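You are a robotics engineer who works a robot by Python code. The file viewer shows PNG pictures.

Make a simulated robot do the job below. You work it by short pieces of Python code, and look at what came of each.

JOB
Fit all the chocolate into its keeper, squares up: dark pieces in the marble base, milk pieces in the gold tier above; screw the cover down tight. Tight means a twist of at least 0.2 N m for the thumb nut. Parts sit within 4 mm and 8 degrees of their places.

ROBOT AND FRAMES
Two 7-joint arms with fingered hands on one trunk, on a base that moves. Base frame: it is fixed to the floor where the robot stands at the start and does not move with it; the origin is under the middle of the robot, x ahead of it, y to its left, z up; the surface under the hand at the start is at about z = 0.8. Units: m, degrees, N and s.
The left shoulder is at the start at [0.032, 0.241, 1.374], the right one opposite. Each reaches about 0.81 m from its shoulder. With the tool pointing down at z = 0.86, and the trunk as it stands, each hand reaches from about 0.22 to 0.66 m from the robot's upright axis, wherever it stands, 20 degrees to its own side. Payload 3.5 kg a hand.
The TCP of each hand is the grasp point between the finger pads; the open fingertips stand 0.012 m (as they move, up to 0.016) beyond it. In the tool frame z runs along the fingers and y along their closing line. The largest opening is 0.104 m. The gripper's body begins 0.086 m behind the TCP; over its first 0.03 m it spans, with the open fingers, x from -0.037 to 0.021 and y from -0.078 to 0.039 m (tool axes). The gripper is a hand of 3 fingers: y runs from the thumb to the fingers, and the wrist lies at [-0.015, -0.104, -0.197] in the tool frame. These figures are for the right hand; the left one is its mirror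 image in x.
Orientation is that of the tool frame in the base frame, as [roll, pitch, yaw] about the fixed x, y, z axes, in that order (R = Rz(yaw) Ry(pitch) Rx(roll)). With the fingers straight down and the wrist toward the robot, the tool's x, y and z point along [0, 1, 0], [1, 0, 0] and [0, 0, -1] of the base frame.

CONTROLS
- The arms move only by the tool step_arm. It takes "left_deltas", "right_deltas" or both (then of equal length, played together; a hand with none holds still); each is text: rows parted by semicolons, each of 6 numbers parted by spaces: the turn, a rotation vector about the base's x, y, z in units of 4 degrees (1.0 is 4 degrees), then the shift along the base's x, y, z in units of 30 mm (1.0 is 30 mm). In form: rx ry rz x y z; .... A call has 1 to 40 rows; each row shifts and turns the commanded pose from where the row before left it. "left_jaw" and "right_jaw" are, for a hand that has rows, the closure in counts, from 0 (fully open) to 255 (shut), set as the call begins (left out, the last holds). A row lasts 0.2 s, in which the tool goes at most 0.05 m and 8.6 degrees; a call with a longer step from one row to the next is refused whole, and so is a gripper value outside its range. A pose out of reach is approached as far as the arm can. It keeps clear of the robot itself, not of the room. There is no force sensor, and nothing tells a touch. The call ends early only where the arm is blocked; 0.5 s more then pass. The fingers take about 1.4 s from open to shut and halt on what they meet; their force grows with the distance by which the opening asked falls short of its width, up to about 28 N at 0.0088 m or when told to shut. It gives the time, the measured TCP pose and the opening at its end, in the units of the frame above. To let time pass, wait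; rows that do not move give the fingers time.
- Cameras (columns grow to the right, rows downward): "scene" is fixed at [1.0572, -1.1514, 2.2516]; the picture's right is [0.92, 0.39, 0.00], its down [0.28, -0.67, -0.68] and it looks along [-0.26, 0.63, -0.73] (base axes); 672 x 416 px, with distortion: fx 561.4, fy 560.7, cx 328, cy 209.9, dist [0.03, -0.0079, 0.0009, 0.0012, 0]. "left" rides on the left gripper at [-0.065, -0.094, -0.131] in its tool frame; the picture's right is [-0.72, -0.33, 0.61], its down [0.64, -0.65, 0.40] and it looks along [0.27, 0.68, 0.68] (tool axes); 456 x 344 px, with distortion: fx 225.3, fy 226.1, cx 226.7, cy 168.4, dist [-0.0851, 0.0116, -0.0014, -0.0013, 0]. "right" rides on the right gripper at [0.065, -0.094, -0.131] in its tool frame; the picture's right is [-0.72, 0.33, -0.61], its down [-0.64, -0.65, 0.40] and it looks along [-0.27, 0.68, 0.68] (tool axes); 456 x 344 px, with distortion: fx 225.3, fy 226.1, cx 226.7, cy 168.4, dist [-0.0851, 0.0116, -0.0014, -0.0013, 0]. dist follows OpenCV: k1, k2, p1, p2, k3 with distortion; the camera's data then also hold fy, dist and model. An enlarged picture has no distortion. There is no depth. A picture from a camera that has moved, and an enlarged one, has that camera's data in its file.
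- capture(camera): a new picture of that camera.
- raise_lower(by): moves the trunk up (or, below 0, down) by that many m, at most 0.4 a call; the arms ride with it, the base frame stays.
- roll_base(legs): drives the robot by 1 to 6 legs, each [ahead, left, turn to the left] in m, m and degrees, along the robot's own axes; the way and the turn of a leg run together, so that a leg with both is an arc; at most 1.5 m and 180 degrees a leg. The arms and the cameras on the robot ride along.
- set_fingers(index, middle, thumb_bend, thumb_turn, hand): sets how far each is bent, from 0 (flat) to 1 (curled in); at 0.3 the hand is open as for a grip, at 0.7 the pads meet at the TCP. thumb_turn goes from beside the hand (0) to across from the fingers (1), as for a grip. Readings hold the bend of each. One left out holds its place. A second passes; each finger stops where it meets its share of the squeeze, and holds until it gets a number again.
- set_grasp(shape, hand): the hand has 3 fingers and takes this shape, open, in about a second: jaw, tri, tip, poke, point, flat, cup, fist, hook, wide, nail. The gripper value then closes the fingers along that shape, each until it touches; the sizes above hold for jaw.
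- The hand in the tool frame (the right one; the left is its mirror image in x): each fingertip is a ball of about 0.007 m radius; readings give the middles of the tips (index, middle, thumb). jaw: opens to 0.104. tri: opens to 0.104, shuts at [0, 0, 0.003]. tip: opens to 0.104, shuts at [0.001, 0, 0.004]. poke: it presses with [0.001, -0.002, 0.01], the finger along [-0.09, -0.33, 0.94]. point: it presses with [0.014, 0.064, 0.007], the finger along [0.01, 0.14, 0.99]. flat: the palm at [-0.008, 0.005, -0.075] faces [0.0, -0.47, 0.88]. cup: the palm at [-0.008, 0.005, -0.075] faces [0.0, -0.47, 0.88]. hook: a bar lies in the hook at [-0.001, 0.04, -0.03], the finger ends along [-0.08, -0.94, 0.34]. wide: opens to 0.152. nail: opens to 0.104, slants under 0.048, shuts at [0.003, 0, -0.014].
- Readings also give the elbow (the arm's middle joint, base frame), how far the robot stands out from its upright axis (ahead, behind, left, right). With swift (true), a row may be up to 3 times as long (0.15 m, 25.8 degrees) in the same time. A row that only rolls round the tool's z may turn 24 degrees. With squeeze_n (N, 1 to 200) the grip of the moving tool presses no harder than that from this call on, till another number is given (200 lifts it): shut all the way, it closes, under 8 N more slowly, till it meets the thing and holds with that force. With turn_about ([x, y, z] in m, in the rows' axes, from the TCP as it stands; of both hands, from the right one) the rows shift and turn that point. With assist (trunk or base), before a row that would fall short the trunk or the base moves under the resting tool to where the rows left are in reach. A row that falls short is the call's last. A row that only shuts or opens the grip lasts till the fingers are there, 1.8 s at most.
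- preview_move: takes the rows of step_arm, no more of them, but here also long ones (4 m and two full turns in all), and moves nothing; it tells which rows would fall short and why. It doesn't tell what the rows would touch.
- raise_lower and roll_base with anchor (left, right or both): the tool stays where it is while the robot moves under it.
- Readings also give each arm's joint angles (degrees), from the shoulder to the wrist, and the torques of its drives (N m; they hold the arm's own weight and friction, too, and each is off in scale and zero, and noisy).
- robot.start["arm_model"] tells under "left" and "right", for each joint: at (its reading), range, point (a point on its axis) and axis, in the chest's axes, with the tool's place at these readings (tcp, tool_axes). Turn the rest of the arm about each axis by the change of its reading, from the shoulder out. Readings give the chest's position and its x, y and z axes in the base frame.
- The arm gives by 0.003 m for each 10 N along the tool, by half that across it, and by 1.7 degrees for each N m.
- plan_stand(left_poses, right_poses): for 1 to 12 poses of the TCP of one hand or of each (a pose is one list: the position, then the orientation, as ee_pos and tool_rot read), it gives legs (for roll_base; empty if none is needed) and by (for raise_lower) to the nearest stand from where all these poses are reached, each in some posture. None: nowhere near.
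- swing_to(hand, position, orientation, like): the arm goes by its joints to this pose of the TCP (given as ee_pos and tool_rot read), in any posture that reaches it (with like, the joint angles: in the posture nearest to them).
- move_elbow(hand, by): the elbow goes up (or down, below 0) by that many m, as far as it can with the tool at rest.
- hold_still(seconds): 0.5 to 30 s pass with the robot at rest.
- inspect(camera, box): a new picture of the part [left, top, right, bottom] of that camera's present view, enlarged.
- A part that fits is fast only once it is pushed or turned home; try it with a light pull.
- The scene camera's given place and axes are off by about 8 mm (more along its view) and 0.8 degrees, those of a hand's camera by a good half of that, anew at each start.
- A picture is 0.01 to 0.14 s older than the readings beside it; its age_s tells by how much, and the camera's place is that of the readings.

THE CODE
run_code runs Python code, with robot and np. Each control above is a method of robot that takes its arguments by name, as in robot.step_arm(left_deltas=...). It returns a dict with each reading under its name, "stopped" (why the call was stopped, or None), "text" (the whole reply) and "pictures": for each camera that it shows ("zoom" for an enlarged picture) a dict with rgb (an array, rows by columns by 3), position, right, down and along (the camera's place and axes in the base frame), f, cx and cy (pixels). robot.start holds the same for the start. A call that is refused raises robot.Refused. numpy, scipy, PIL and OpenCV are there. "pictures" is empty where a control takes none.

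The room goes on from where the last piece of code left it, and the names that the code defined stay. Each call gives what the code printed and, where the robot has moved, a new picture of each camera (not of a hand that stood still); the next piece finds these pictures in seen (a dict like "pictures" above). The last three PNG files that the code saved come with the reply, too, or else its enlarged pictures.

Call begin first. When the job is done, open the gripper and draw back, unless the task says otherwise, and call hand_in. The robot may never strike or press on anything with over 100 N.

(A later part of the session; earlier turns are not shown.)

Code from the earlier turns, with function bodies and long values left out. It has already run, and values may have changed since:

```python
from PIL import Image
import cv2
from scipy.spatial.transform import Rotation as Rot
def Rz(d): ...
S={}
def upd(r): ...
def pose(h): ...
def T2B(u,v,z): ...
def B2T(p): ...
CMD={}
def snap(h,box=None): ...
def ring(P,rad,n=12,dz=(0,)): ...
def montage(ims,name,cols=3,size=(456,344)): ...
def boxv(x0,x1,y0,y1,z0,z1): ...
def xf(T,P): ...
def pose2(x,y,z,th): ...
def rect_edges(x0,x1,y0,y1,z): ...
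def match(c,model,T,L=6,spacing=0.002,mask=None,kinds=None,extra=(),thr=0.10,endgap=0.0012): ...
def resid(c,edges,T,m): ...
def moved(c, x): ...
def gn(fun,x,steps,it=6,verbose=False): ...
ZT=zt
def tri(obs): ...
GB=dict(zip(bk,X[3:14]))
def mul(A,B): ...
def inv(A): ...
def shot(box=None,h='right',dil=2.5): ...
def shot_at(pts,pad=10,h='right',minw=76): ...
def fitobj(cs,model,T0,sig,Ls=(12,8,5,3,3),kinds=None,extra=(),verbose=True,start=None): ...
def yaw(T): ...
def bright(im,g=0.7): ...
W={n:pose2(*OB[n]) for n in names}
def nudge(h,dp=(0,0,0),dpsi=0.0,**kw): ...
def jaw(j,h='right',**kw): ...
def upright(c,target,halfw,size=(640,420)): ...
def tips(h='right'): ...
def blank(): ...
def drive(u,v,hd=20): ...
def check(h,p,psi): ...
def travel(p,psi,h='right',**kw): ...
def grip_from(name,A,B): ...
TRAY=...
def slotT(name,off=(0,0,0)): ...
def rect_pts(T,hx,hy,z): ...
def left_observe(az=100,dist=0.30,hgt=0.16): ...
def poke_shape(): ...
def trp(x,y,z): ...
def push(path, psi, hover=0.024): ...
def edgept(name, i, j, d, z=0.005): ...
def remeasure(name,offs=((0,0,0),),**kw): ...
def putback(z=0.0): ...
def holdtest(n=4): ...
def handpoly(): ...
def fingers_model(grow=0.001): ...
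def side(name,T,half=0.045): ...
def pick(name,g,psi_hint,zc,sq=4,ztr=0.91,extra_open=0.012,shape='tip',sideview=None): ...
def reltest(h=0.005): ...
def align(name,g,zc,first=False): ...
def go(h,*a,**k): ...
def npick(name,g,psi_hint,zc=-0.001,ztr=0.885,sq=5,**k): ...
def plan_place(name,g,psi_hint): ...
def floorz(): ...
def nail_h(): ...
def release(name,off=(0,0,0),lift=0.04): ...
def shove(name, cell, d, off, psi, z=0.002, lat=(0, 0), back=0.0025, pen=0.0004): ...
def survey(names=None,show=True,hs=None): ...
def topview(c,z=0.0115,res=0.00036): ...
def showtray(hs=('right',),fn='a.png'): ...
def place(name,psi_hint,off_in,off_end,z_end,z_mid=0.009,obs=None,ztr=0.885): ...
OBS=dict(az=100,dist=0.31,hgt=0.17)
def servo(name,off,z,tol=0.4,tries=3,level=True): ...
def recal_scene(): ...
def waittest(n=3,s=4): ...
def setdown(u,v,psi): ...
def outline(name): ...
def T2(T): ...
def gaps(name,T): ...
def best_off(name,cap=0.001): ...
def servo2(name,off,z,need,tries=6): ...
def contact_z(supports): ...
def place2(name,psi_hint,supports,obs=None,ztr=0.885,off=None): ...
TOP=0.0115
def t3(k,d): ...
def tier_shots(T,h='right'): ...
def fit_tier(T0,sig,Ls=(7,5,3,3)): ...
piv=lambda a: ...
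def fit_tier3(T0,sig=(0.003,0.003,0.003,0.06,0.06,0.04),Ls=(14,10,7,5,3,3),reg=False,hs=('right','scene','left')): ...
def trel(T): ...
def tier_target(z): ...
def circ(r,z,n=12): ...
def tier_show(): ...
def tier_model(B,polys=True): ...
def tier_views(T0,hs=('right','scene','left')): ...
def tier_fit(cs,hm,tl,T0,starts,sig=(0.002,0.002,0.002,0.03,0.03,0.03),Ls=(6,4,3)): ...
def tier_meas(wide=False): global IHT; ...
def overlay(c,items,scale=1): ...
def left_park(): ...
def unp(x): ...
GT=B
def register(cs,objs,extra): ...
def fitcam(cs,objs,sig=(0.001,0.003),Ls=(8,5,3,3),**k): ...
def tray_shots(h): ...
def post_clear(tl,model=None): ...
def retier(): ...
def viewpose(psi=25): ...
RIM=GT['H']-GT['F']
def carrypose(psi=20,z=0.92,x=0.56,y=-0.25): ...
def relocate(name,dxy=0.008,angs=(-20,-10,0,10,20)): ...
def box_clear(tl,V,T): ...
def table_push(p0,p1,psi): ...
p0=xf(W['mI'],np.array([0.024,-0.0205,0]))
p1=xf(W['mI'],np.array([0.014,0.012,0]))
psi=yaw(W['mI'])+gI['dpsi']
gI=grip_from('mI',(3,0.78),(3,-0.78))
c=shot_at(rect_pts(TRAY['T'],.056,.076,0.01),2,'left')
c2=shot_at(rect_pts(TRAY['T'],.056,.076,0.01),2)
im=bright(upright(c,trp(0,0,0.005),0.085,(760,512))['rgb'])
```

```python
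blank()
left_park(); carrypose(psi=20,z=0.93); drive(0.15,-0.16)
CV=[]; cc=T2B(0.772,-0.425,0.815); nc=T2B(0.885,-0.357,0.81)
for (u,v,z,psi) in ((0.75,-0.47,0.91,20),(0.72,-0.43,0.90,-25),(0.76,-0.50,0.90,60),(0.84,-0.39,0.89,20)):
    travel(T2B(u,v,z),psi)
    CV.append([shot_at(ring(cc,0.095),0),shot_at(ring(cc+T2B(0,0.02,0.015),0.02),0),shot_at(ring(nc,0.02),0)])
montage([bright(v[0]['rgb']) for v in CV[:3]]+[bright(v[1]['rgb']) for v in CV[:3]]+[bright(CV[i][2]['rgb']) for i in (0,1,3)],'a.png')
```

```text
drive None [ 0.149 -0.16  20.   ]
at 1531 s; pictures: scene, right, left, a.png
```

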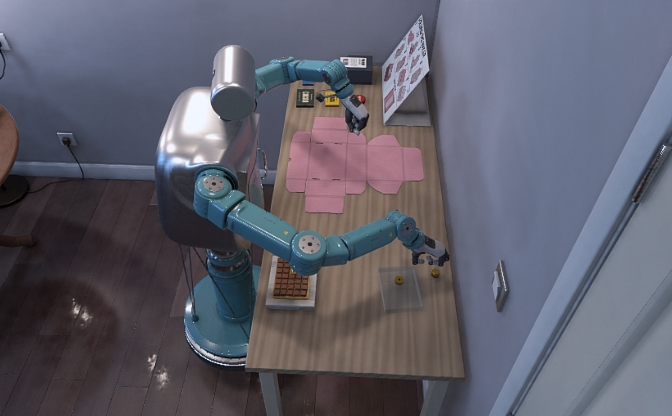

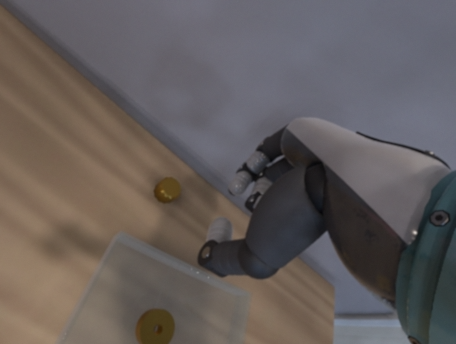

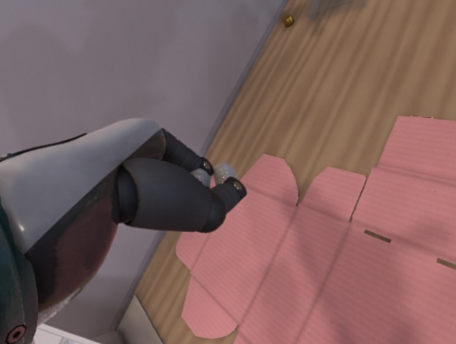

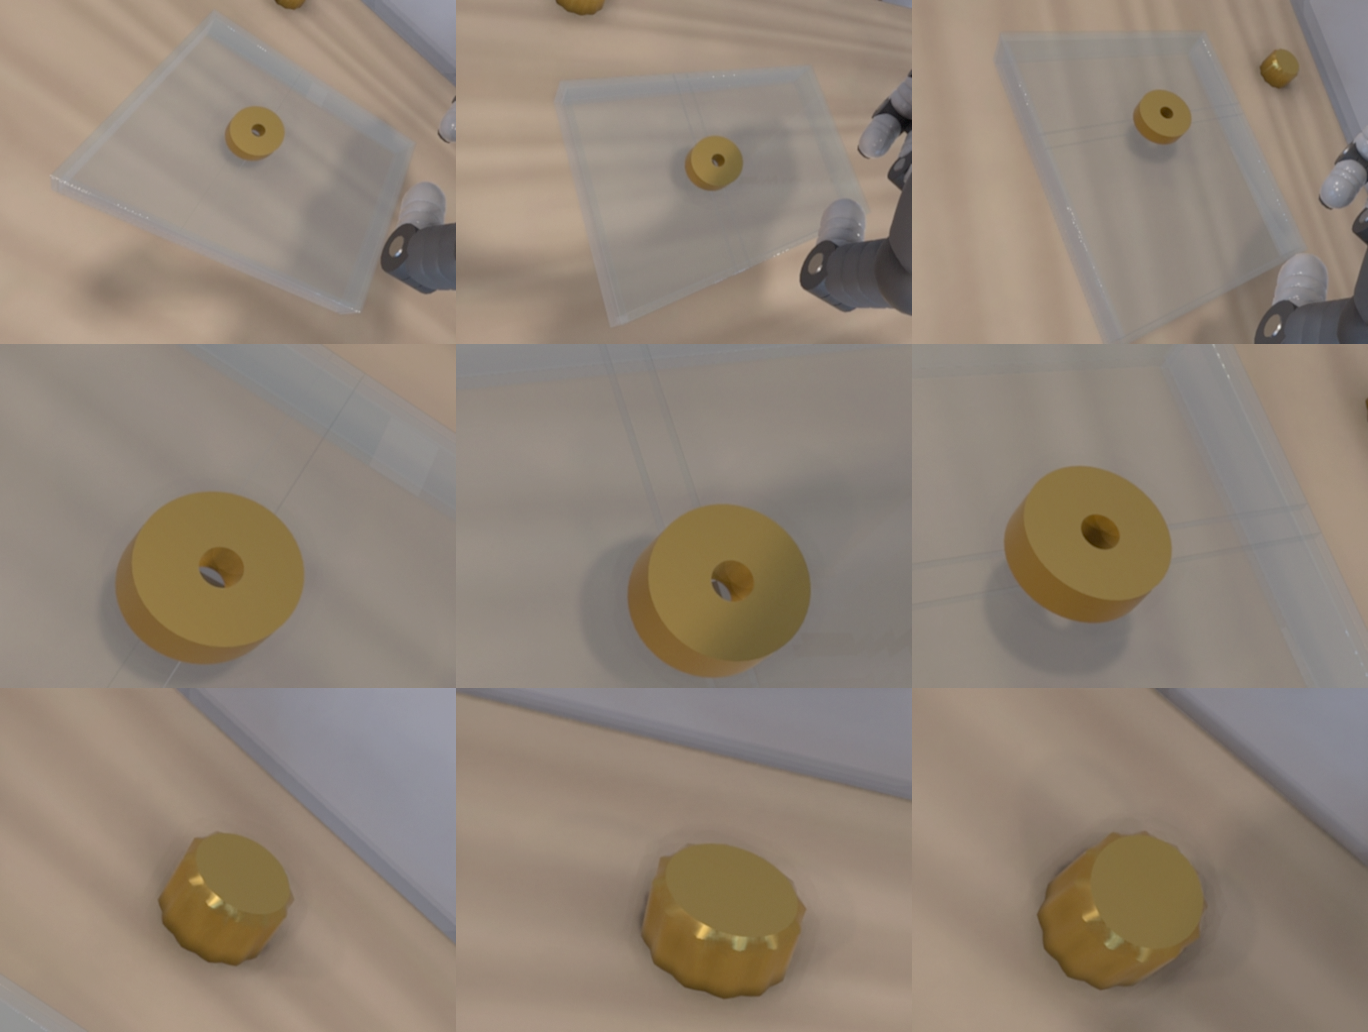

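```python
def t3(k,d,cols=None):
    P,e=tri([(CV[i][k],np.array(p,float)-[456*(cols or {}).get(i,i),344*k]) for i,p in d.items()]); print(B2T(P).round(4),np.array(e)); return P
a1=t3(0,{0:(215,12),1:(563,80),2:(1203,33)}); a2=t3(0,{0:(53,177),1:(614,325),2:(1001,33)}); a3=t3(0,{0:(413,147),1:(812,66)})
hb=t3(1,{0:(222,567),1:(733,581),2:(1100,531)}); nt=t3(2,{0:(243,873),1:(728,887),3:(1147,891)},{3:2})
def circE(cx,cy,r,z,n=24):
    a=np.arange(n+1)*2*np.pi/n; r=r*(1+0.5*(1/np.cos(np.pi/n)-1)); P=np.c_[cx+r*np.cos(a),cy+r*np.sin(a),np.full(n+1,z)]; return [(P[i],P[i+1]) for i in range(n)]
def cylv(cx,cy,r,z0,z1,n=24):
    a=np.arange(n)*2*np.pi/n; return np.vstack([np.c_[cx+r*np.cos(a),cy+r*np.sin(a),np.full(n,z)] for z in (z0,z1)])
def cover_model(B,polys=True):
    wo,lo,H,R,bH,rh=[B[k] for k in('wo','lo','H','R','bH','rh')]; py=0.01996
    P=[boxv(-wo,wo,-lo,lo,0,H),cylv(0,py,R,H,bH)] if polys else []
    E=rect_edges(-wo,wo,-lo,lo,H)+rect_edges(-wo,wo,-lo,lo,0)+circE(0,py,R,bH)+circE(0,py,R,H)+circE(0,py,rh,bH,12)
    return dict(polys=P,edges=np.array(E),kind=np.r_[[0]*4,[1]*4,[2]*24,[3]*24,[4]*12])
d=a1-a3; th=np.degrees(np.arctan2(d[1],d[0]))-90; ce=hb-Rz(th)@[0,0.01996,0]; l=(a1-ce)@Rz(th); print(th,l,(a2-ce)@Rz(th),(a3-ce)@Rz(th))
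GC=dict(wo=np.linalg.norm(a1-a2)/2,lo=l[1],H=np.mean([a1[2],a2[2]])-ZT,R=0.013,bH=hb[2]-ZT,rh=0.0035)
ck=list(GC); X=np.r_[ce[0],ce[1],th,[GC[k] for k in ck],np.zeros(18)]; X0=X.copy()
for L in (10,6,4,3):
    T=pose2(X[0],X[1],ZT,X[2]); mod=cover_model(dict(zip(ck,X[3:9]))); q=X[9:].reshape(-1,6)
    MM=[(i,c,match(moved(c,q[i]),mod,T,L=L if j else min(L,5),mask=c['mask'],spacing=0.0015,thr=0.06)) for i in range(3) for j,c in enumerate(CV[i][:2])]; MM=[m for m in MM if m[2] is not None]
    def fun(x):
        ed=cover_model(dict(zip(ck,x[3:9])),False)['edges']; T=pose2(x[0],x[1],ZT,x[2]); q=x[9:].reshape(-1,6)
        r=np.concatenate([resid(moved(c,q[i]),ed,T,m)*m['w'] for i,c,m in MM])
        return np.r_[r,(x[3:9]-X0[3:9])/0.003,(q[:,:3]/0.0007).ravel()*2,(q[:,3:]/0.001).ravel()*2],len(r)
    gn.c=max(0.8,L/4); X=gn(fun,X,np.r_[1e-5,1e-5,1e-2,[1e-5]*6,([1e-5]*3+[1e-4]*3)*3],it=3); r,nd=fun(X)
    print(L,nd,np.median(np.abs(r[:nd])).round(2),X[:3].round(4),dict(zip(ck,(X[3:9]*1000).round(2).tolist())))
GC=dict(zip(ck,X[3:9])); CM=cover_model(GC); CT=pose2(X[0],X[1],ZT,X[2]); q=X[9:].reshape(-1,6)
def contrast(im): 
    f=im.astype(float); lo,hi=np.percentile(f,(1,99)); return np.clip((f-lo)/(hi-lo)*255,0,255).astype(np.uint8)
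c=dict(moved(CV[2][0],q[2])); c['rgb']=contrast(c['rgb'])
montage([overlay(c,[(CM,CT,(0,0,255))],1.5),overlay(moved(CV[2][1],q[2]),[(CM,CT,(0,0,255))],1.5)],'a.png',2,(684,520))
```

```text
[ 0.8085 -0.3443  0.8222] [2.2 3.7 0.9]
[ 0.6961 -0.3562  0.8195] [2.7 1.7 1.2]
[ 0.8245 -0.4944  0.8247] [3.1 3. ]
[ 0.7589 -0.4071  0.8341] [6.8 4.4 2.2]
[ 0.8754 -0.3582  0.8198] [4.5 5.7 1.5]
26.096648795776318 [ 0.05600395  0.07720315 -0.01188074] [-0.057004    0.07725861 -0.01458788] [ 0.05600395 -0.07383789 -0.00935795]
10 986 0.27 [ 0.8616 -0.1408 26.8904] {'wo': 57.28, 'lo': 77.48, 'H': 23.62, 'R': 13.93, 'bH': 33.6, 'rh': 3.56}
6 1010 0.17 [ 0.8617 -0.1409 27.1374] {'wo': 57.46, 'lo': 77.47, 'H': 23.87, 'R': 13.97, 'bH': 33.72, 'rh': 3.63}
4 1006 0.16 [ 0.8617 -0.1409 27.168 ] {'wo': 57.45, 'lo': 77.46, 'H': 23.92, 'R': 13.96, 'bH': 33.78, 'rh': 3.63}
3 1005 0.15 [ 0.8617 -0.1409 27.1868] {'wo': 57.45, 'lo': 77.47, 'H': 23.94, 'R': 13.96, 'bH': 33.79, 'rh': 3.63}
at 1531 s; pictures: a.png
```

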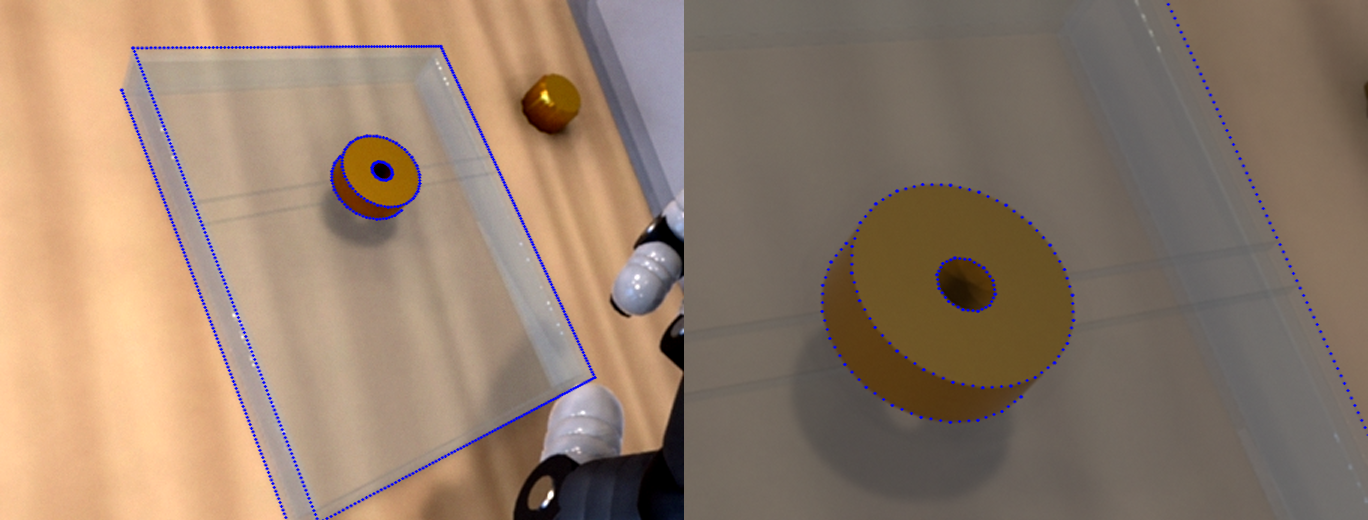

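```python
blank()
NUT=nt.copy()
gp=xf(CT,np.array([0,0.003,0])); psi=yaw(CT)
travel([gp[0],gp[1],0.89],psi)
upd(robot.set_grasp(shape='wide',hand='right')); upd(robot.hold_still(seconds=0.7)); print(tips())
for j in (62,35):
    jaw(j,squeeze_n=200); upd(robot.hold_still(seconds=0.7)); print(j,tips())
travel([gp[0],gp[1],0.845],psi)
print('nut in tool',xf(inv(pose('right')),NUT).round(3))
Image.fromarray(cv2.resize(snap('right')['rgb'],None,fx=2,fy=2)).save('a.png')
```

```text
w 151.6 idx [  6.5  81.9 -14.3] mid [-10.9  83.  -13.1] thb [ -0.1 -84.2 -15.1]
62 w 114.2 idx [ 5.9 63.7  0.1] mid [-11.2  64.9   0.2] thb [  0.2 -64.9  -0.8]
35 w 129.6 idx [ 6.5 72.6 -5.3] mid [-11.3  72.3  -3.3] thb [ -0.3 -73.2  -6.4]
nut in tool [0.052 0.121 0.023]
at 1538 s; pictures: scene, right, a.png
```

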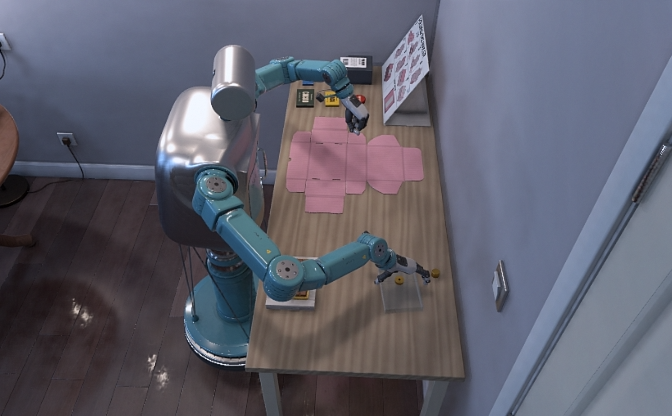

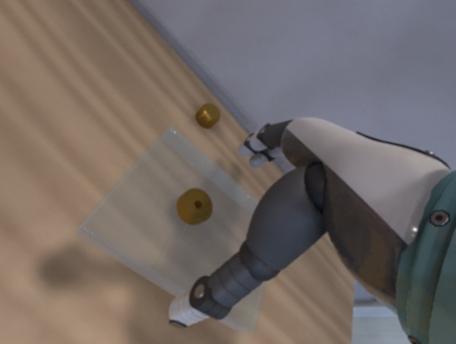

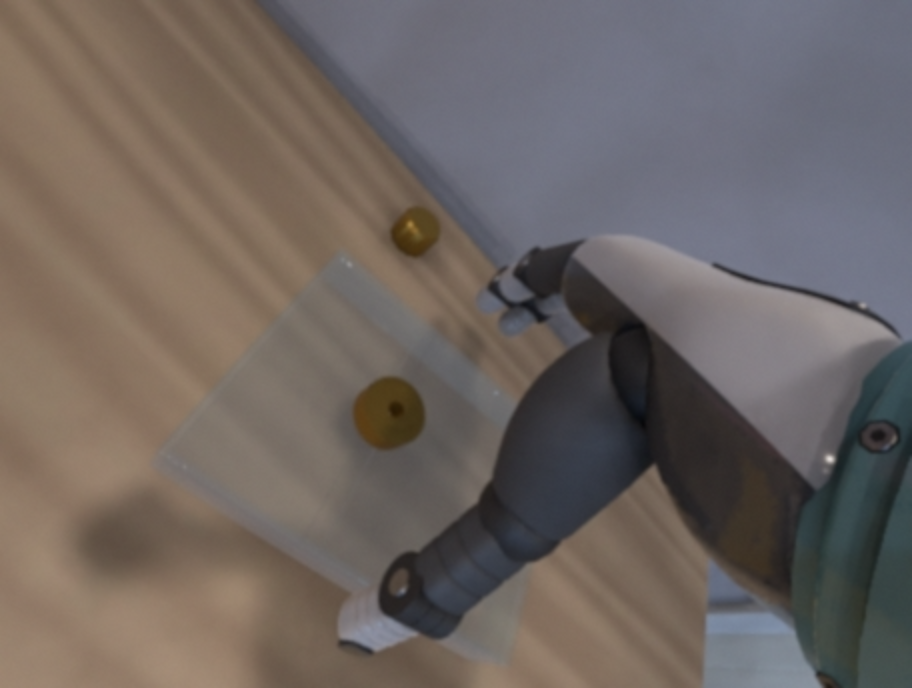

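```python
import inspect as _insp
blank()
print(pose('right'))
print({k:v for k,v in S.items() if k not in ('pictures','text')}.keys())
```

```text
(array([ 0.861 , -0.1382,  0.8433]), array([[-0.45398981,  0.89099833, -0.00390255],
       [ 0.89100517,  0.45399316, -0.00002963],
       [ 0.00174533, -0.00349065, -0.99999238]]))
dict_keys(['stopped', 'clock', 'left_ee_pos', 'left_tool_rot', 'left_width', 'left_shape', 'left_bend', 'left_fingertips', 'left_joint angles', 'left_joint torques', 'left_elbow', 'right_ee_pos', 'right_tool_rot', 'right_width', 'right_shape', 'right_bend', 'right_fingertips', 'right_joint angles', 'right_joint torques', 'right_elbow', 'trunk travel left (down, up)', 'robot x, y, heading', 'stands out', 'chest position', 'chest axes', "right joints allow a turn about the tool's z of", "left joints allow a turn about the tool's z of", 'left hand out of reach, approached as far as the arm can'])
at 1538 s; pictures: none, as the robot has not moved
```

```python
blank()
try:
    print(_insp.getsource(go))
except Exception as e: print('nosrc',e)
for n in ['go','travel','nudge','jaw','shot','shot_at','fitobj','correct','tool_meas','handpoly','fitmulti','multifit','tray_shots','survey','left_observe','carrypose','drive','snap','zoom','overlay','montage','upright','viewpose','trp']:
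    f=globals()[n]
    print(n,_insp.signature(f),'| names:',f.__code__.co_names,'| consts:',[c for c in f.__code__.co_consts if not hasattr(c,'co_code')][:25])
print(S['text'])
```

```text
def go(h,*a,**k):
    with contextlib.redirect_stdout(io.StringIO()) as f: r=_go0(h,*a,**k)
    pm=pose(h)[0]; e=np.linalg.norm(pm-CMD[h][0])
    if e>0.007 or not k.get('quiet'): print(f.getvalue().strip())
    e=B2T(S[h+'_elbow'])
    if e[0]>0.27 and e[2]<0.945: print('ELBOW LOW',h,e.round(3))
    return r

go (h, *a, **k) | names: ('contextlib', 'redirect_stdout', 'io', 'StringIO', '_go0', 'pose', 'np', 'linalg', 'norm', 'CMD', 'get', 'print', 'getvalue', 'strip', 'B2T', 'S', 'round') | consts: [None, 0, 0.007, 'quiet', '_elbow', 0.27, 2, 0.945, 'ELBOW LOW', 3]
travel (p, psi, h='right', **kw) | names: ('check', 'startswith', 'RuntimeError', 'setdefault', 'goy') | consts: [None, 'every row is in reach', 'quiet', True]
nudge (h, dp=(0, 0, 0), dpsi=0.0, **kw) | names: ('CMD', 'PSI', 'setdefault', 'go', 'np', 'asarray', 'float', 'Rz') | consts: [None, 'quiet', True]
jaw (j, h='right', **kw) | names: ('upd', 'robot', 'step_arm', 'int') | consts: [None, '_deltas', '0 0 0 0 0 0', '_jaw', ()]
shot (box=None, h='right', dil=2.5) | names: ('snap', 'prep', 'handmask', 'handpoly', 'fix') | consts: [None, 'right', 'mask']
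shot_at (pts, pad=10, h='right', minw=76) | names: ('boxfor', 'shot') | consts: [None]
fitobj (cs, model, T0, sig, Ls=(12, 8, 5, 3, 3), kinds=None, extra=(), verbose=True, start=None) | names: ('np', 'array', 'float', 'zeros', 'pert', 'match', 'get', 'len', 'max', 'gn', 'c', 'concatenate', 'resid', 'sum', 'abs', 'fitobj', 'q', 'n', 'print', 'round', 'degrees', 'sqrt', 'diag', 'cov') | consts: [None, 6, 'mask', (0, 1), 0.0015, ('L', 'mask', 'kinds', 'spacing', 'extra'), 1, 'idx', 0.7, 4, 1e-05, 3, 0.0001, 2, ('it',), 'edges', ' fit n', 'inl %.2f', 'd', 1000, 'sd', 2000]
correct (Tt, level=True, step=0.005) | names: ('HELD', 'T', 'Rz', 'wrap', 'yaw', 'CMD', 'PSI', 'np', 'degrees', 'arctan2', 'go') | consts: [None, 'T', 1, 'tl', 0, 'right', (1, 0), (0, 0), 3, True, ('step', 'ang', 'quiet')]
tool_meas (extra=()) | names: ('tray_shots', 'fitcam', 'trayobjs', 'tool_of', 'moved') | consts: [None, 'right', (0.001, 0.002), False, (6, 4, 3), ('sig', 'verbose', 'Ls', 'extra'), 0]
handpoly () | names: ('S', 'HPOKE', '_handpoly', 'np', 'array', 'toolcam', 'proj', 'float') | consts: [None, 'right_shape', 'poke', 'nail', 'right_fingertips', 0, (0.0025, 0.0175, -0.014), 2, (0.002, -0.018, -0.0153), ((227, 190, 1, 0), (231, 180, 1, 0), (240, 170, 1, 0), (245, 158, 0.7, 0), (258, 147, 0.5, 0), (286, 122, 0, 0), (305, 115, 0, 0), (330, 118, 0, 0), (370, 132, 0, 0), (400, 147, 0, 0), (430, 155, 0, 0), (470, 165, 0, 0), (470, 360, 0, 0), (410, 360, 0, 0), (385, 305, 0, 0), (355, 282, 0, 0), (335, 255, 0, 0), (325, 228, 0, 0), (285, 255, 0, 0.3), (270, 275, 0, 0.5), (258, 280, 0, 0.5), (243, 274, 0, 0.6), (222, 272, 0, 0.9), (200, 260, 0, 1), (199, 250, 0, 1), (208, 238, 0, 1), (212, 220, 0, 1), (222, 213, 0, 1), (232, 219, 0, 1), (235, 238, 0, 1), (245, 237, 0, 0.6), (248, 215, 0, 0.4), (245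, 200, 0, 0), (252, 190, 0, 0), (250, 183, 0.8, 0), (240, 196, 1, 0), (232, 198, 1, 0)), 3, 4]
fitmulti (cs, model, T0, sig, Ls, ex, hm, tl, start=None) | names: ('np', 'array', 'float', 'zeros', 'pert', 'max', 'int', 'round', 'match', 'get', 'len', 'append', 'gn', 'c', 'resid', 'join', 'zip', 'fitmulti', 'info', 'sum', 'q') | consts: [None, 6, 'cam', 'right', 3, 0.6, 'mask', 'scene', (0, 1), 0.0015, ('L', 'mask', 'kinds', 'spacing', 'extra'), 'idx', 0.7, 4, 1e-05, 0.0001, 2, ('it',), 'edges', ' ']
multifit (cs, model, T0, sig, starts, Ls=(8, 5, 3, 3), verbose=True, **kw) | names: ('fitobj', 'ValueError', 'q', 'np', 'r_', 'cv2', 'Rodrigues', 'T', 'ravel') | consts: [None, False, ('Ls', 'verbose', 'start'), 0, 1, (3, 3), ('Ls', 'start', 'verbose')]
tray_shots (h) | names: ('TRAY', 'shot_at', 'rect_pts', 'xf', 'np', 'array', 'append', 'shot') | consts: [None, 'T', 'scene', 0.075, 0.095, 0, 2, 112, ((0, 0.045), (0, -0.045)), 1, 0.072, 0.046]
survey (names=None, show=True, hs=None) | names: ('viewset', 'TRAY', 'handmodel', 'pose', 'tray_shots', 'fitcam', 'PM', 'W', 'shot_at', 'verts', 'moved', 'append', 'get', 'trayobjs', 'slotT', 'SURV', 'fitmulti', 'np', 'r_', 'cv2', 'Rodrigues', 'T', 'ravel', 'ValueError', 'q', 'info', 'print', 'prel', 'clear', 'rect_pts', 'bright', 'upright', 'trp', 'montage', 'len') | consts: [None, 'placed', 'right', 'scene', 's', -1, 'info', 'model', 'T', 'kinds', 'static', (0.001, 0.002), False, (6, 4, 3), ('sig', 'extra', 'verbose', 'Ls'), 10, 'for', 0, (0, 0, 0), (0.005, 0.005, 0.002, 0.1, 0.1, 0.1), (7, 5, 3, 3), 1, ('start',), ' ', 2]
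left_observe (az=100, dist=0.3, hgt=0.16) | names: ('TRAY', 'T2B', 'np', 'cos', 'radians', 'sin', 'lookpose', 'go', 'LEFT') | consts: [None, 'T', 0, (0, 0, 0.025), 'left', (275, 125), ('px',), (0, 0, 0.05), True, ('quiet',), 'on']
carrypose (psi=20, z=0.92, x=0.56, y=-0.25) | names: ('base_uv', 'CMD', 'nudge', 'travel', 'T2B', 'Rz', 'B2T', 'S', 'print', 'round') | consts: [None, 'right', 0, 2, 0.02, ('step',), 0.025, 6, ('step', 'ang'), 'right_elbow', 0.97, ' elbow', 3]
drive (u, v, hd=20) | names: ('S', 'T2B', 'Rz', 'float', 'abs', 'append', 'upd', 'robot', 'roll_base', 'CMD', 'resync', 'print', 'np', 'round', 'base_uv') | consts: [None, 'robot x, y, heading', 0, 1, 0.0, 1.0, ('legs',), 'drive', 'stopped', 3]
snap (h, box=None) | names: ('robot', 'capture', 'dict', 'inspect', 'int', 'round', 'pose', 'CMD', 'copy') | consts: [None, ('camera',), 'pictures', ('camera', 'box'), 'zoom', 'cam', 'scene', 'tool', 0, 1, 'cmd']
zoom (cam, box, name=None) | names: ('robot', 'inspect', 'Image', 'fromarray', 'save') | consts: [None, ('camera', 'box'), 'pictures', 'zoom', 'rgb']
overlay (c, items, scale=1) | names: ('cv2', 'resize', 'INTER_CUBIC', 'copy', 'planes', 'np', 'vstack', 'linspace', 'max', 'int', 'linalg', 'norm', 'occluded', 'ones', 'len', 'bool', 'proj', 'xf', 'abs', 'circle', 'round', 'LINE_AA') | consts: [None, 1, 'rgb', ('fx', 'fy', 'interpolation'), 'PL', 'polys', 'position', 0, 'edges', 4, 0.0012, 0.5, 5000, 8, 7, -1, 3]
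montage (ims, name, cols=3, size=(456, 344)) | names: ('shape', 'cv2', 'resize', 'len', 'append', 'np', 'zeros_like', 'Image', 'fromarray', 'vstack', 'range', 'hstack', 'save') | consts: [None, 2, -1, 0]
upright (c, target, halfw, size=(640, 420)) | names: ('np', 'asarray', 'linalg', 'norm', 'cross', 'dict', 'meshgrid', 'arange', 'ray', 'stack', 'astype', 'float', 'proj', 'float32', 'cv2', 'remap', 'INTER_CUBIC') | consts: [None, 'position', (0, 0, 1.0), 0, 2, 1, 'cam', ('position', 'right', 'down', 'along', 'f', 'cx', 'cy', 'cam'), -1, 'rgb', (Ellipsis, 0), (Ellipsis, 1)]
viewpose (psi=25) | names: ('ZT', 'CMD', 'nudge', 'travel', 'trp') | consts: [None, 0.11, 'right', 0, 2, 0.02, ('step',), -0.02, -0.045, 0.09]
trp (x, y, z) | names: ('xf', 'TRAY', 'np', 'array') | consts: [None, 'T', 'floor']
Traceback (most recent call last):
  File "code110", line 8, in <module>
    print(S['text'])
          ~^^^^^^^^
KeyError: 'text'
at 1538 s; pictures: none, as the robot has not moved
```

```python
blank()
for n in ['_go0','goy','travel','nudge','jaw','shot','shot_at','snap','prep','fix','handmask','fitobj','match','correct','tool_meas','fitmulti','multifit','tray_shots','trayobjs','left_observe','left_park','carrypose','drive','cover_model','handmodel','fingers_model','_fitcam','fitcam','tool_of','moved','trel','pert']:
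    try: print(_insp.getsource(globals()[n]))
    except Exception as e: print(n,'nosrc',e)
```

```text
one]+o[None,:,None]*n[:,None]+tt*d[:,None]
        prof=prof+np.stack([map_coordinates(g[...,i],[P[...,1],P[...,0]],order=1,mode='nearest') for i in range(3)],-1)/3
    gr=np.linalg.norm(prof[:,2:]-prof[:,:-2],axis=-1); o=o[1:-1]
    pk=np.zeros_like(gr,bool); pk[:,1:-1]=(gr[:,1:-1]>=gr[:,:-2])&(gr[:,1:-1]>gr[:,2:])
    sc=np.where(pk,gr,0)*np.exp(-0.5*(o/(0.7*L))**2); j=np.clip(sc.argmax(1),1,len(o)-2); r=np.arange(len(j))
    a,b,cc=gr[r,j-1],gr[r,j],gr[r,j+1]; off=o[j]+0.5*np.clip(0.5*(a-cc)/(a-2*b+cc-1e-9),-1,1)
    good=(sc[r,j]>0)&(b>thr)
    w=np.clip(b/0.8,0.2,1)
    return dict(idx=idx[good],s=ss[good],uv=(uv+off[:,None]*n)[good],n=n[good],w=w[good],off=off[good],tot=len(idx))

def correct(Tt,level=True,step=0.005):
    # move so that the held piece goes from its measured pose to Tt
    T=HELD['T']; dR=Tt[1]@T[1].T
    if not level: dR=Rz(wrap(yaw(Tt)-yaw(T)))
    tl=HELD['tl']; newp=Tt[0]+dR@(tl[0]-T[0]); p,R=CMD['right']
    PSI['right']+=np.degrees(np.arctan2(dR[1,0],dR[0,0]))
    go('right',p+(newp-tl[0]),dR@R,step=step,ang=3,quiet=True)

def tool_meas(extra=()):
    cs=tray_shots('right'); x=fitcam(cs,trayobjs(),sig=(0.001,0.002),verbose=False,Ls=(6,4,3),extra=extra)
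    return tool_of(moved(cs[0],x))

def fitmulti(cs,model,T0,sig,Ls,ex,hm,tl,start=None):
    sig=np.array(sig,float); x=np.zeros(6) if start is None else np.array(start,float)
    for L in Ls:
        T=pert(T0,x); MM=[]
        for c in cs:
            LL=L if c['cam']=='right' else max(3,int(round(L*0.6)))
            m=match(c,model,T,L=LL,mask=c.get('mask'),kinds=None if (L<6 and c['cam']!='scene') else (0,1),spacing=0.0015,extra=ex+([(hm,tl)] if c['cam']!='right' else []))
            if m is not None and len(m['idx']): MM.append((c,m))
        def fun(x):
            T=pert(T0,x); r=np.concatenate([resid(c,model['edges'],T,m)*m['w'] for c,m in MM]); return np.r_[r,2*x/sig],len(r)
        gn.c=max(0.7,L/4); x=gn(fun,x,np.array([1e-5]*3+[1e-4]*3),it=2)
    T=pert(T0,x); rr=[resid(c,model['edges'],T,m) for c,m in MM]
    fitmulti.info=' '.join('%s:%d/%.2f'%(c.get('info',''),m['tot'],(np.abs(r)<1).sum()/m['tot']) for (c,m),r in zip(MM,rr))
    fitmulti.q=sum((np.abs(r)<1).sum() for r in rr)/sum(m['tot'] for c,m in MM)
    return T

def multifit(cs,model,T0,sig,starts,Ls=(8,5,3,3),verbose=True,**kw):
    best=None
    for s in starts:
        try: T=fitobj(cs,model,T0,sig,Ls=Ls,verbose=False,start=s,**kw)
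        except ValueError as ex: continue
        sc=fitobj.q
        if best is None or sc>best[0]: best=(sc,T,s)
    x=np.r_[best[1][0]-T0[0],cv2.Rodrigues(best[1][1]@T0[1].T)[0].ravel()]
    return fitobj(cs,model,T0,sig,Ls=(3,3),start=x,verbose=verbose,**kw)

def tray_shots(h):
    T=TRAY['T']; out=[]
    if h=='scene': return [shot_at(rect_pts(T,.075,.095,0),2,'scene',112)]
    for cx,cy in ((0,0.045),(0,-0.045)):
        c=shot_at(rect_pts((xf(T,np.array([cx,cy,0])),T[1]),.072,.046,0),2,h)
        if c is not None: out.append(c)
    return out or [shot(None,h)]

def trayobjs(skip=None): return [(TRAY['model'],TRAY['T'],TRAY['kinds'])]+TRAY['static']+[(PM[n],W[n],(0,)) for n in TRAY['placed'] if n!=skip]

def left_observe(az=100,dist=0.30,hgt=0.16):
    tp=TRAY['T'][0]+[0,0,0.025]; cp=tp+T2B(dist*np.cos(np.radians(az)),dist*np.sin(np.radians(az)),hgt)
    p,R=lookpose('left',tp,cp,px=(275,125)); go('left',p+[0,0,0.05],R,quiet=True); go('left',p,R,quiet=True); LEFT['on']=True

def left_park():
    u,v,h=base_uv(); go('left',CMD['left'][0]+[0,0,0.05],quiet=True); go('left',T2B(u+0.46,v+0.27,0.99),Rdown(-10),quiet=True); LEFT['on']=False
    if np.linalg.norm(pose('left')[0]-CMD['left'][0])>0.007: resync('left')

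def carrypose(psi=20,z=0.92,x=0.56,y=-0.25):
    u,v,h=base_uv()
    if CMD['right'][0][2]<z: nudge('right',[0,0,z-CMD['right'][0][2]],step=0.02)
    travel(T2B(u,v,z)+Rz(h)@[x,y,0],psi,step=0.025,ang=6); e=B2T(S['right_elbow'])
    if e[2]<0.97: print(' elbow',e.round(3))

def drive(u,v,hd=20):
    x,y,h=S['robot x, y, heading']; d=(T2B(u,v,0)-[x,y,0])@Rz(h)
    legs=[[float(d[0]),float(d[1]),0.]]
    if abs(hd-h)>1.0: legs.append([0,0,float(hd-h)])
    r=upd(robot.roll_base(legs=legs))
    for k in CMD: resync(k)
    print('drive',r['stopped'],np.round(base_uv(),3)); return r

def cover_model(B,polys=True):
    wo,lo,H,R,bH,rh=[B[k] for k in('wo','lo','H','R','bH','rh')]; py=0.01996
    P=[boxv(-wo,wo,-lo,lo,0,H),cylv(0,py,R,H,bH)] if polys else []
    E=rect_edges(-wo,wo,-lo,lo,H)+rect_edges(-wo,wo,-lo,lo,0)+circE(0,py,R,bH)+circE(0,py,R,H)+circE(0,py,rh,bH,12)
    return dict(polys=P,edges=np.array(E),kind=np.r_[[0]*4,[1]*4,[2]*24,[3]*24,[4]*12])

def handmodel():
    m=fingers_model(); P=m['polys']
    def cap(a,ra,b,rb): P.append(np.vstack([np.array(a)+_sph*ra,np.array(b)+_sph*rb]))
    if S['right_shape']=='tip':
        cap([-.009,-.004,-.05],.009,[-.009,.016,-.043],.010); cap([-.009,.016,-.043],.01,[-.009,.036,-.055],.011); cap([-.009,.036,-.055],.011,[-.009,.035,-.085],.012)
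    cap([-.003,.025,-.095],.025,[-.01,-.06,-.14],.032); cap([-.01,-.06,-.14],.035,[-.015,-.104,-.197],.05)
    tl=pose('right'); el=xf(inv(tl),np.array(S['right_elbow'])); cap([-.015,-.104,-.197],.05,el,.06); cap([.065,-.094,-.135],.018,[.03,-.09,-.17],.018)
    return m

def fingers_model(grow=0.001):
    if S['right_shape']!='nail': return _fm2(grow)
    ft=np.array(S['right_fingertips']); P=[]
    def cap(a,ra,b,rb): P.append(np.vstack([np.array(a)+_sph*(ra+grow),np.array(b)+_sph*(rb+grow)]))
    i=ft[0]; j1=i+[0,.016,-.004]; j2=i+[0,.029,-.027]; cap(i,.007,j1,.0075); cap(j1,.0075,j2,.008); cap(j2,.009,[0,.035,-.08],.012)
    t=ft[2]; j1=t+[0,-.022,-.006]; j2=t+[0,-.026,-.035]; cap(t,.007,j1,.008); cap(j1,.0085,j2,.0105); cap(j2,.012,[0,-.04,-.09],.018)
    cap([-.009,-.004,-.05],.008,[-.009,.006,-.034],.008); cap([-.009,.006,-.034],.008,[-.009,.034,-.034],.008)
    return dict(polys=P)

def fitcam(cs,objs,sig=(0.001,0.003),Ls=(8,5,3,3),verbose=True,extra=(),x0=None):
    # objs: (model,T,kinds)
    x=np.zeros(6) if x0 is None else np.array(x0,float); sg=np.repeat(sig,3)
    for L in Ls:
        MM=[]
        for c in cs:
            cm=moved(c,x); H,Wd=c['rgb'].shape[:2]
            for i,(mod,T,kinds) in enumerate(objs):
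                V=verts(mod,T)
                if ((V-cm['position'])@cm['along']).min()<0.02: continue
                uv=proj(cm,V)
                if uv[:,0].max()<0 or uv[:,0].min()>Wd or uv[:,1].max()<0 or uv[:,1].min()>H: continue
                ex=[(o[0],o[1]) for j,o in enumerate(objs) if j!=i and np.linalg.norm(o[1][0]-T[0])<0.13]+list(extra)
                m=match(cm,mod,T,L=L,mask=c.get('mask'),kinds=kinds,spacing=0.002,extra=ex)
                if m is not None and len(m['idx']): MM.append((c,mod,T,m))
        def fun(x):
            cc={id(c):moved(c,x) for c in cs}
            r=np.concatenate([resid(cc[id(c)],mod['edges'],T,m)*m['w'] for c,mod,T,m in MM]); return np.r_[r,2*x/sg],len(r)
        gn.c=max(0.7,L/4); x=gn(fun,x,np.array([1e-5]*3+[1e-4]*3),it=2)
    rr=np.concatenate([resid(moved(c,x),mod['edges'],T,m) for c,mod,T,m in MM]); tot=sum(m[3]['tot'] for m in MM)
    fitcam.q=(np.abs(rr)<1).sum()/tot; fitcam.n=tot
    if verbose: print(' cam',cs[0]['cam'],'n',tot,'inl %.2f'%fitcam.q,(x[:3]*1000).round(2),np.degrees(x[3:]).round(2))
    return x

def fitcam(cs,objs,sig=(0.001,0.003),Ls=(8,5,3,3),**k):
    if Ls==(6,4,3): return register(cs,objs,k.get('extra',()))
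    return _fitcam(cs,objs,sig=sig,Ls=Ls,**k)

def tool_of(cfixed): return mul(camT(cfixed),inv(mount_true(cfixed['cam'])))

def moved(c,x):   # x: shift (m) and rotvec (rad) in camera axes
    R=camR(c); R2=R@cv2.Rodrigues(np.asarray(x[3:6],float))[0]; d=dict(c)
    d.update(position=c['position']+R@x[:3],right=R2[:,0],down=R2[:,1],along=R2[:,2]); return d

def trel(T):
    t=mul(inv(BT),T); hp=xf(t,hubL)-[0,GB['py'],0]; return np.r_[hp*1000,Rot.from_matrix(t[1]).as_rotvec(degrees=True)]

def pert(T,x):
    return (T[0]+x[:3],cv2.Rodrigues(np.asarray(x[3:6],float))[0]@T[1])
at 1538 s; pictures: none, as the robot has not moved
```

```python
blank()
print(GC,GB,GT)
```

```text
{'wo': np.float64(0.057451650212333435), 'lo': np.float64(0.07746990913175607), 'H': np.float64(0.023942859482380247), 'R': np.float64(0.013961816104596559), 'bH': np.float64(0.033790276519223034), 'rh': np.float64(0.0036298621268282703)} {'wo': np.float64(0.07274809887092493), 'lo': np.float64(0.092800158224615), 'wi': np.float64(0.050187328632472133), 'li': np.float64(0.07005986429346348), 'H': np.float64(0.025170423875870034), 'F': 0.0187, 'pb': np.float64(0.00926253144506159), 'pH': np.float64(0.029012271781809457), 'py': 0.0199, 'pb2': np.float64(0.005012027258133232), 'pH2': np.float64(0.04344801538303667)} {'wo': np.float64(0.05307763372401962), 'lo': np.float64(0.07308129023950474), 'wi': np.float64(0.05044665485483548), 'li': np.float64(0.07056136790747541), 'H': np.float64(0.00987610478107007), 'F': np.float64(0.0034649824875603546), 'pb': np.float64(0.009340002485890554), 'pH': np.float64(0.014972588347222293), 'ph': np.float64(0.0055953439307941675)}
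at 1538 s; pictures: none, as the robot has not moved
```

```python
blank()
_handpoly_prev=handpoly
HWIDE=np.array([(238,150),(250,133),(268,123),(290,120),(305,115),(330,118),(370,132),(400,147),(430,155),(470,165),(470,360),(410,360),(385,305),(355,282),(335,255),(325,232),(300,250),(277,275),(255,287),(230,312),(222,320),(207,318),(182,328),(168,321),(170,302),(190,290),(195,279),(208,275),(242,243),(250,212),(265,188),(295,168),(283,155),(262,165),(250,168),(246,157)],float)
def handpoly():
    if S['right_shape']=='wide': return HWIDE
    return _handpoly_prev()
c=shot(None)
im=overlay(c,[(CM,CT,(255,0,0))],2)
cs=shot_at(rect_pts(CT,.07,.09,0),8,'scene',100)
im2=overlay(cs,[(CM,CT,(255,0,0))],1)
print(im.shape,im2.shape)
montage([im,im2],'a.png',2,(800,604))
tl=pose('right')
for t in S['right_fingertips']: print((xf(inv(CT),xf(tl,np.array(t)))*1000).round(1))
print(S['right_width'],S['right_bend'],S['right_joint angles'])
```

```text
(688, 912, 3) (416, 672, 3)
[73.3  8.9 49. ]
[72.9 -8.9 46.9]
[-72.5   2.6  50.6]
0.1296 [0.22, 0.23, 0.0, 1.0] [78.9, 48.3, -84.8, 88.8, 51.5, -51.0, 45.1]
at 1538 s; pictures: a.png
```

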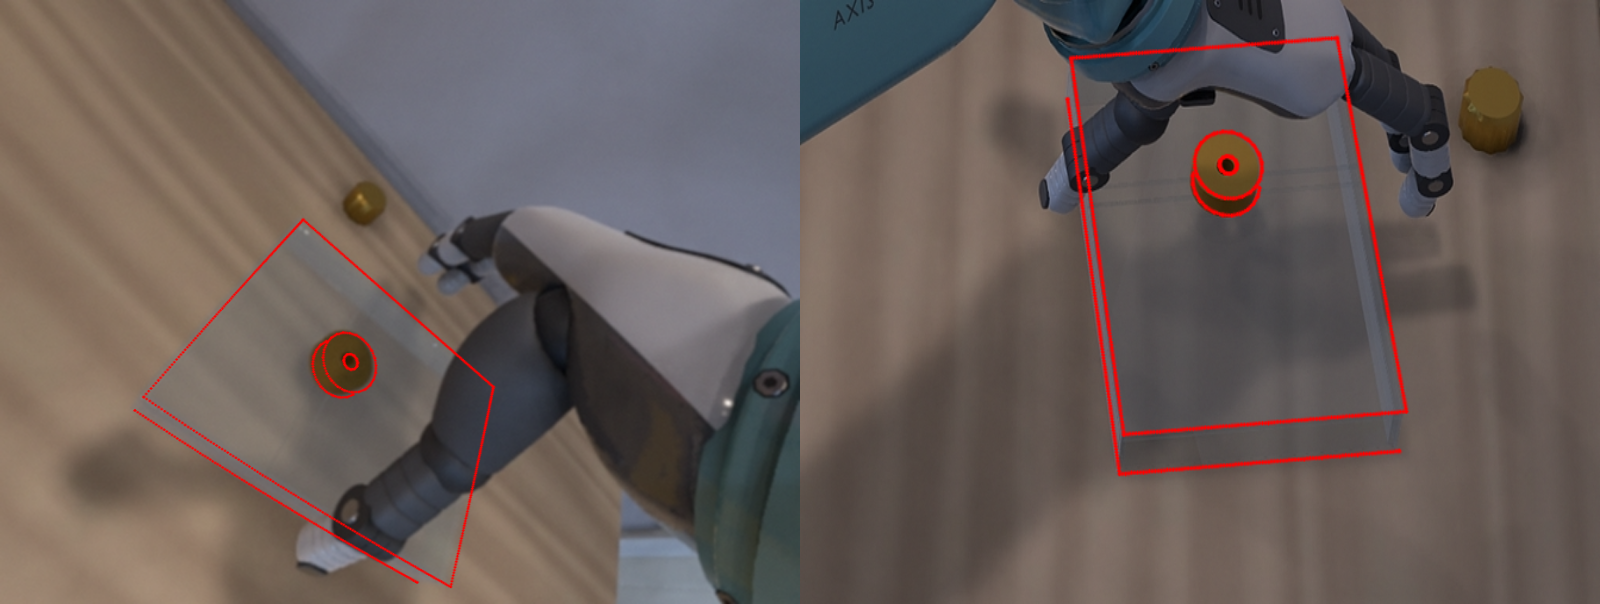

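```python
blank()
p=xf(CT,np.array([0,0.003,0])); p[2]=ZT+0.0155
go('right',p,step=0.008,quiet=True)
tl=pose('right')
print(tl[0],S['right_joint torques'])
for t in S['right_fingertips']: print((xf(inv(CT),xf(tl,np.array(t)))*1000).round(1))
c=shot(None)
im=overlay(c,[(CM,CT,(255,0,0))],2)
cs=shot_at(rect_pts(CT,.07,.09,0),8,'scene',100)
montage([im,cs['rgb']],'a.png',2,(700,520))
```

```text
[ 0.8589 -0.138   0.8145] [9.0, 1.32, 7.52, 0.61, -0.29, 0.56, 0.0]
[71.5 10.1 20.2]
[71.1 -7.7 18.1]
[-74.3   3.8  21.8]
at 1539 s; pictures: scene, right, a.png
```

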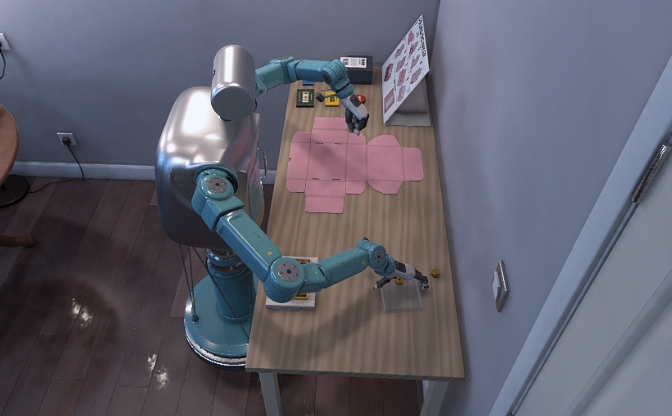

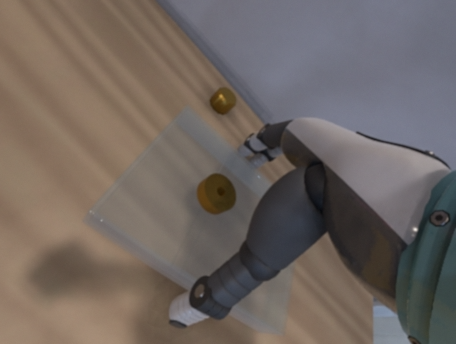

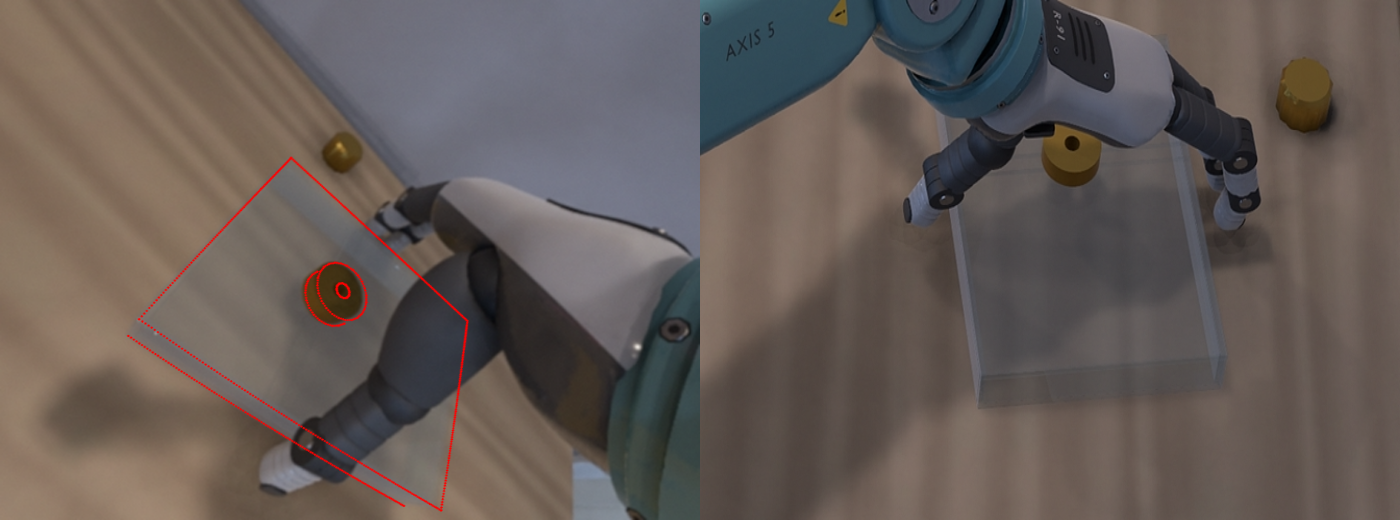

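```python
blank()
nudge('right',[0,0,-0.0015])
jaw(54,squeeze_n=6); print(S['right_width'],S['right_fingertips'])
jaw(255,squeeze_n=6); print(S['right_width'],S['right_fingertips'])
jaw(255,squeeze_n=6); print(S['right_width'],S['right_fingertips'])
tl=pose('right')
for t in S['right_fingertips']: print((xf(inv(CT),xf(tl,np.array(t)))*1000).round(1))
c=shot(None)
im=overlay(c,[(CM,CT,(255,0,0))],2)
cs=shot_at(rect_pts(CT,.07,.09,0),8,'scene',100)
montage([im,cs['rgb']],'a.png',2,(700,520))
```

```text
0.1199 [[0.006, 0.0658, -0.0021], [-0.0111, 0.0669, -0.0013], [0.0003, -0.0676, -0.0037]]
0.1186 [[0.0056, 0.0672, -0.002], [-0.0107, 0.0616, 0.0032], [0.0003, -0.0676, -0.0037]]
0.1171 [[0.006, 0.0642, -0.0007], [-0.0105, 0.0628, 0.0023], [-0.0004, -0.0645, -0.0005]]
[63.3 10.4 14.2]
[61.8 -6.1 11.2]
[-65.4   4.4  14.6]
at 1543 s; pictures: scene, right, a.png
```

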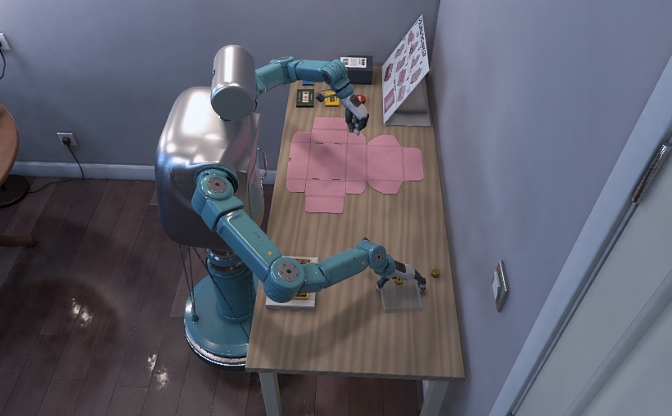

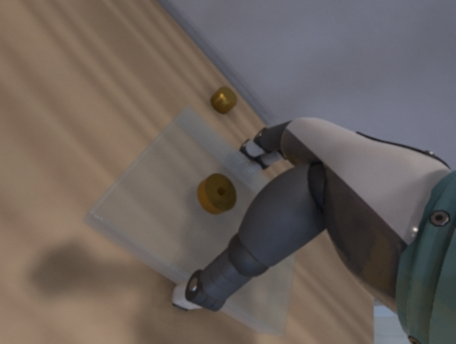

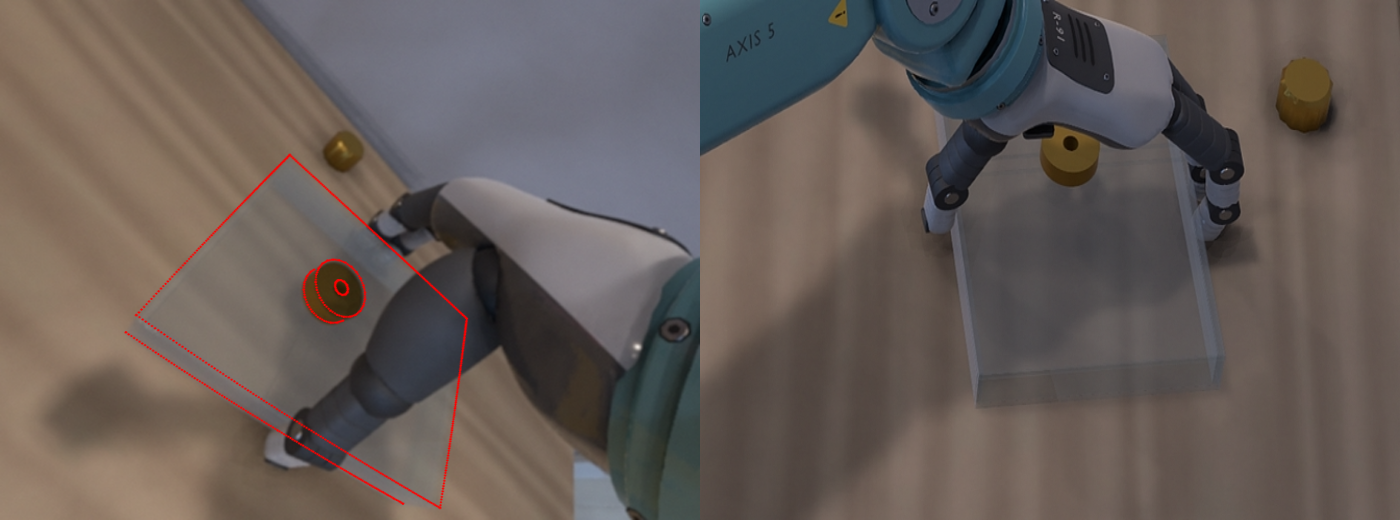

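```python
blank()
jaw(255,squeeze_n=14); print(S['right_width'],S['right_fingertips'])
jaw(255,squeeze_n=14); print(S['right_width'],S['right_fingertips'])
_match0=match
def cover_fit(T0,scene=True,sig=(0.003,0.003,0.003,0.03,0.03,0.03),Ls=(8,5,3,3),verbose=True,extra=()):
    global match
    cs=[shot_at(rect_pts(T0,.062,.082,0.012),4,'right',100), shot_at(rect_pts((xf(T0,np.array([0,.02,0])),T0[1]),.022,.022,0.03),4,'right',76)]
    match=lambda *a,**k: _match0(*a,**{**k,'thr':0.06})
    try: T=fitobj(cs,CM,T0,sig,Ls=Ls,kinds=(0,1,2,3,4),verbose=verbose,extra=extra)
    finally: match=_match0
    return T,cs
T,cs=cover_fit(CT)
tl=pose('right'); H0=mul(inv(tl),T); print('in hand',(H0[0]*1000).round(1),Rot.from_matrix(H0[1]).as_euler('xyz',degrees=True).round(2))
nudge('right',[0,0,0.008],step=0.003)
T,cs=cover_fit(mul(pose('right'),H0))
tl=pose('right'); H1=mul(inv(tl),T); print('in hand',(H1[0]*1000).round(1),Rot.from_matrix(H1[1]).as_euler('xyz',degrees=True).round(2))
print(S['right_width'],S['right_fingertips'],S['right_joint torques'])
sc=shot_at(rect_pts(CT,.07,.09,0),8,'scene',100)
montage([overlay(cs[0],[(CM,T,(255,0,0))],1),overlay(cs[1],[(CM,T,(255,0,0))],1),overlay(sc,[(CM,T,(255,0,0))],1)],'a.png',3,(560,420))
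```

```text
0.116 [[0.006, 0.0642, -0.0007], [-0.0105, 0.0628, 0.0023], [0.0004, -0.0612, -0.0004]]
0.115 [[0.006, 0.0642, -0.0007], [-0.0105, 0.0628, 0.0023], [0.0004, -0.0612, -0.0004]]
 fit n 298 inl 0.92 d [0.02 0.79 0.7 ] [ 0.2   0.23 -0.19] sd [0.44 0.32 0.38]
in hand [-3.7  0.8 13.6] [-179.82    0.08   90.01]
 fit n 297 inl 0.90 d [ 0.14  0.67 -3.01] [-1.99 -0.81  0.19] sd [0.42 0.33 0.39]
in hand [-3.2  1.3 16.6] [178.04  -0.11  89.82]
0.1146 [[0.006, 0.0642, -0.0007], [-0.0105, 0.0628, 0.0023], [0.0004, -0.0612, -0.0004]] [9.72, 2.29, 8.41, 0.85, -0.26, 0.59, -0.03]
at 1545 s; pictures: scene, right, a.png
```

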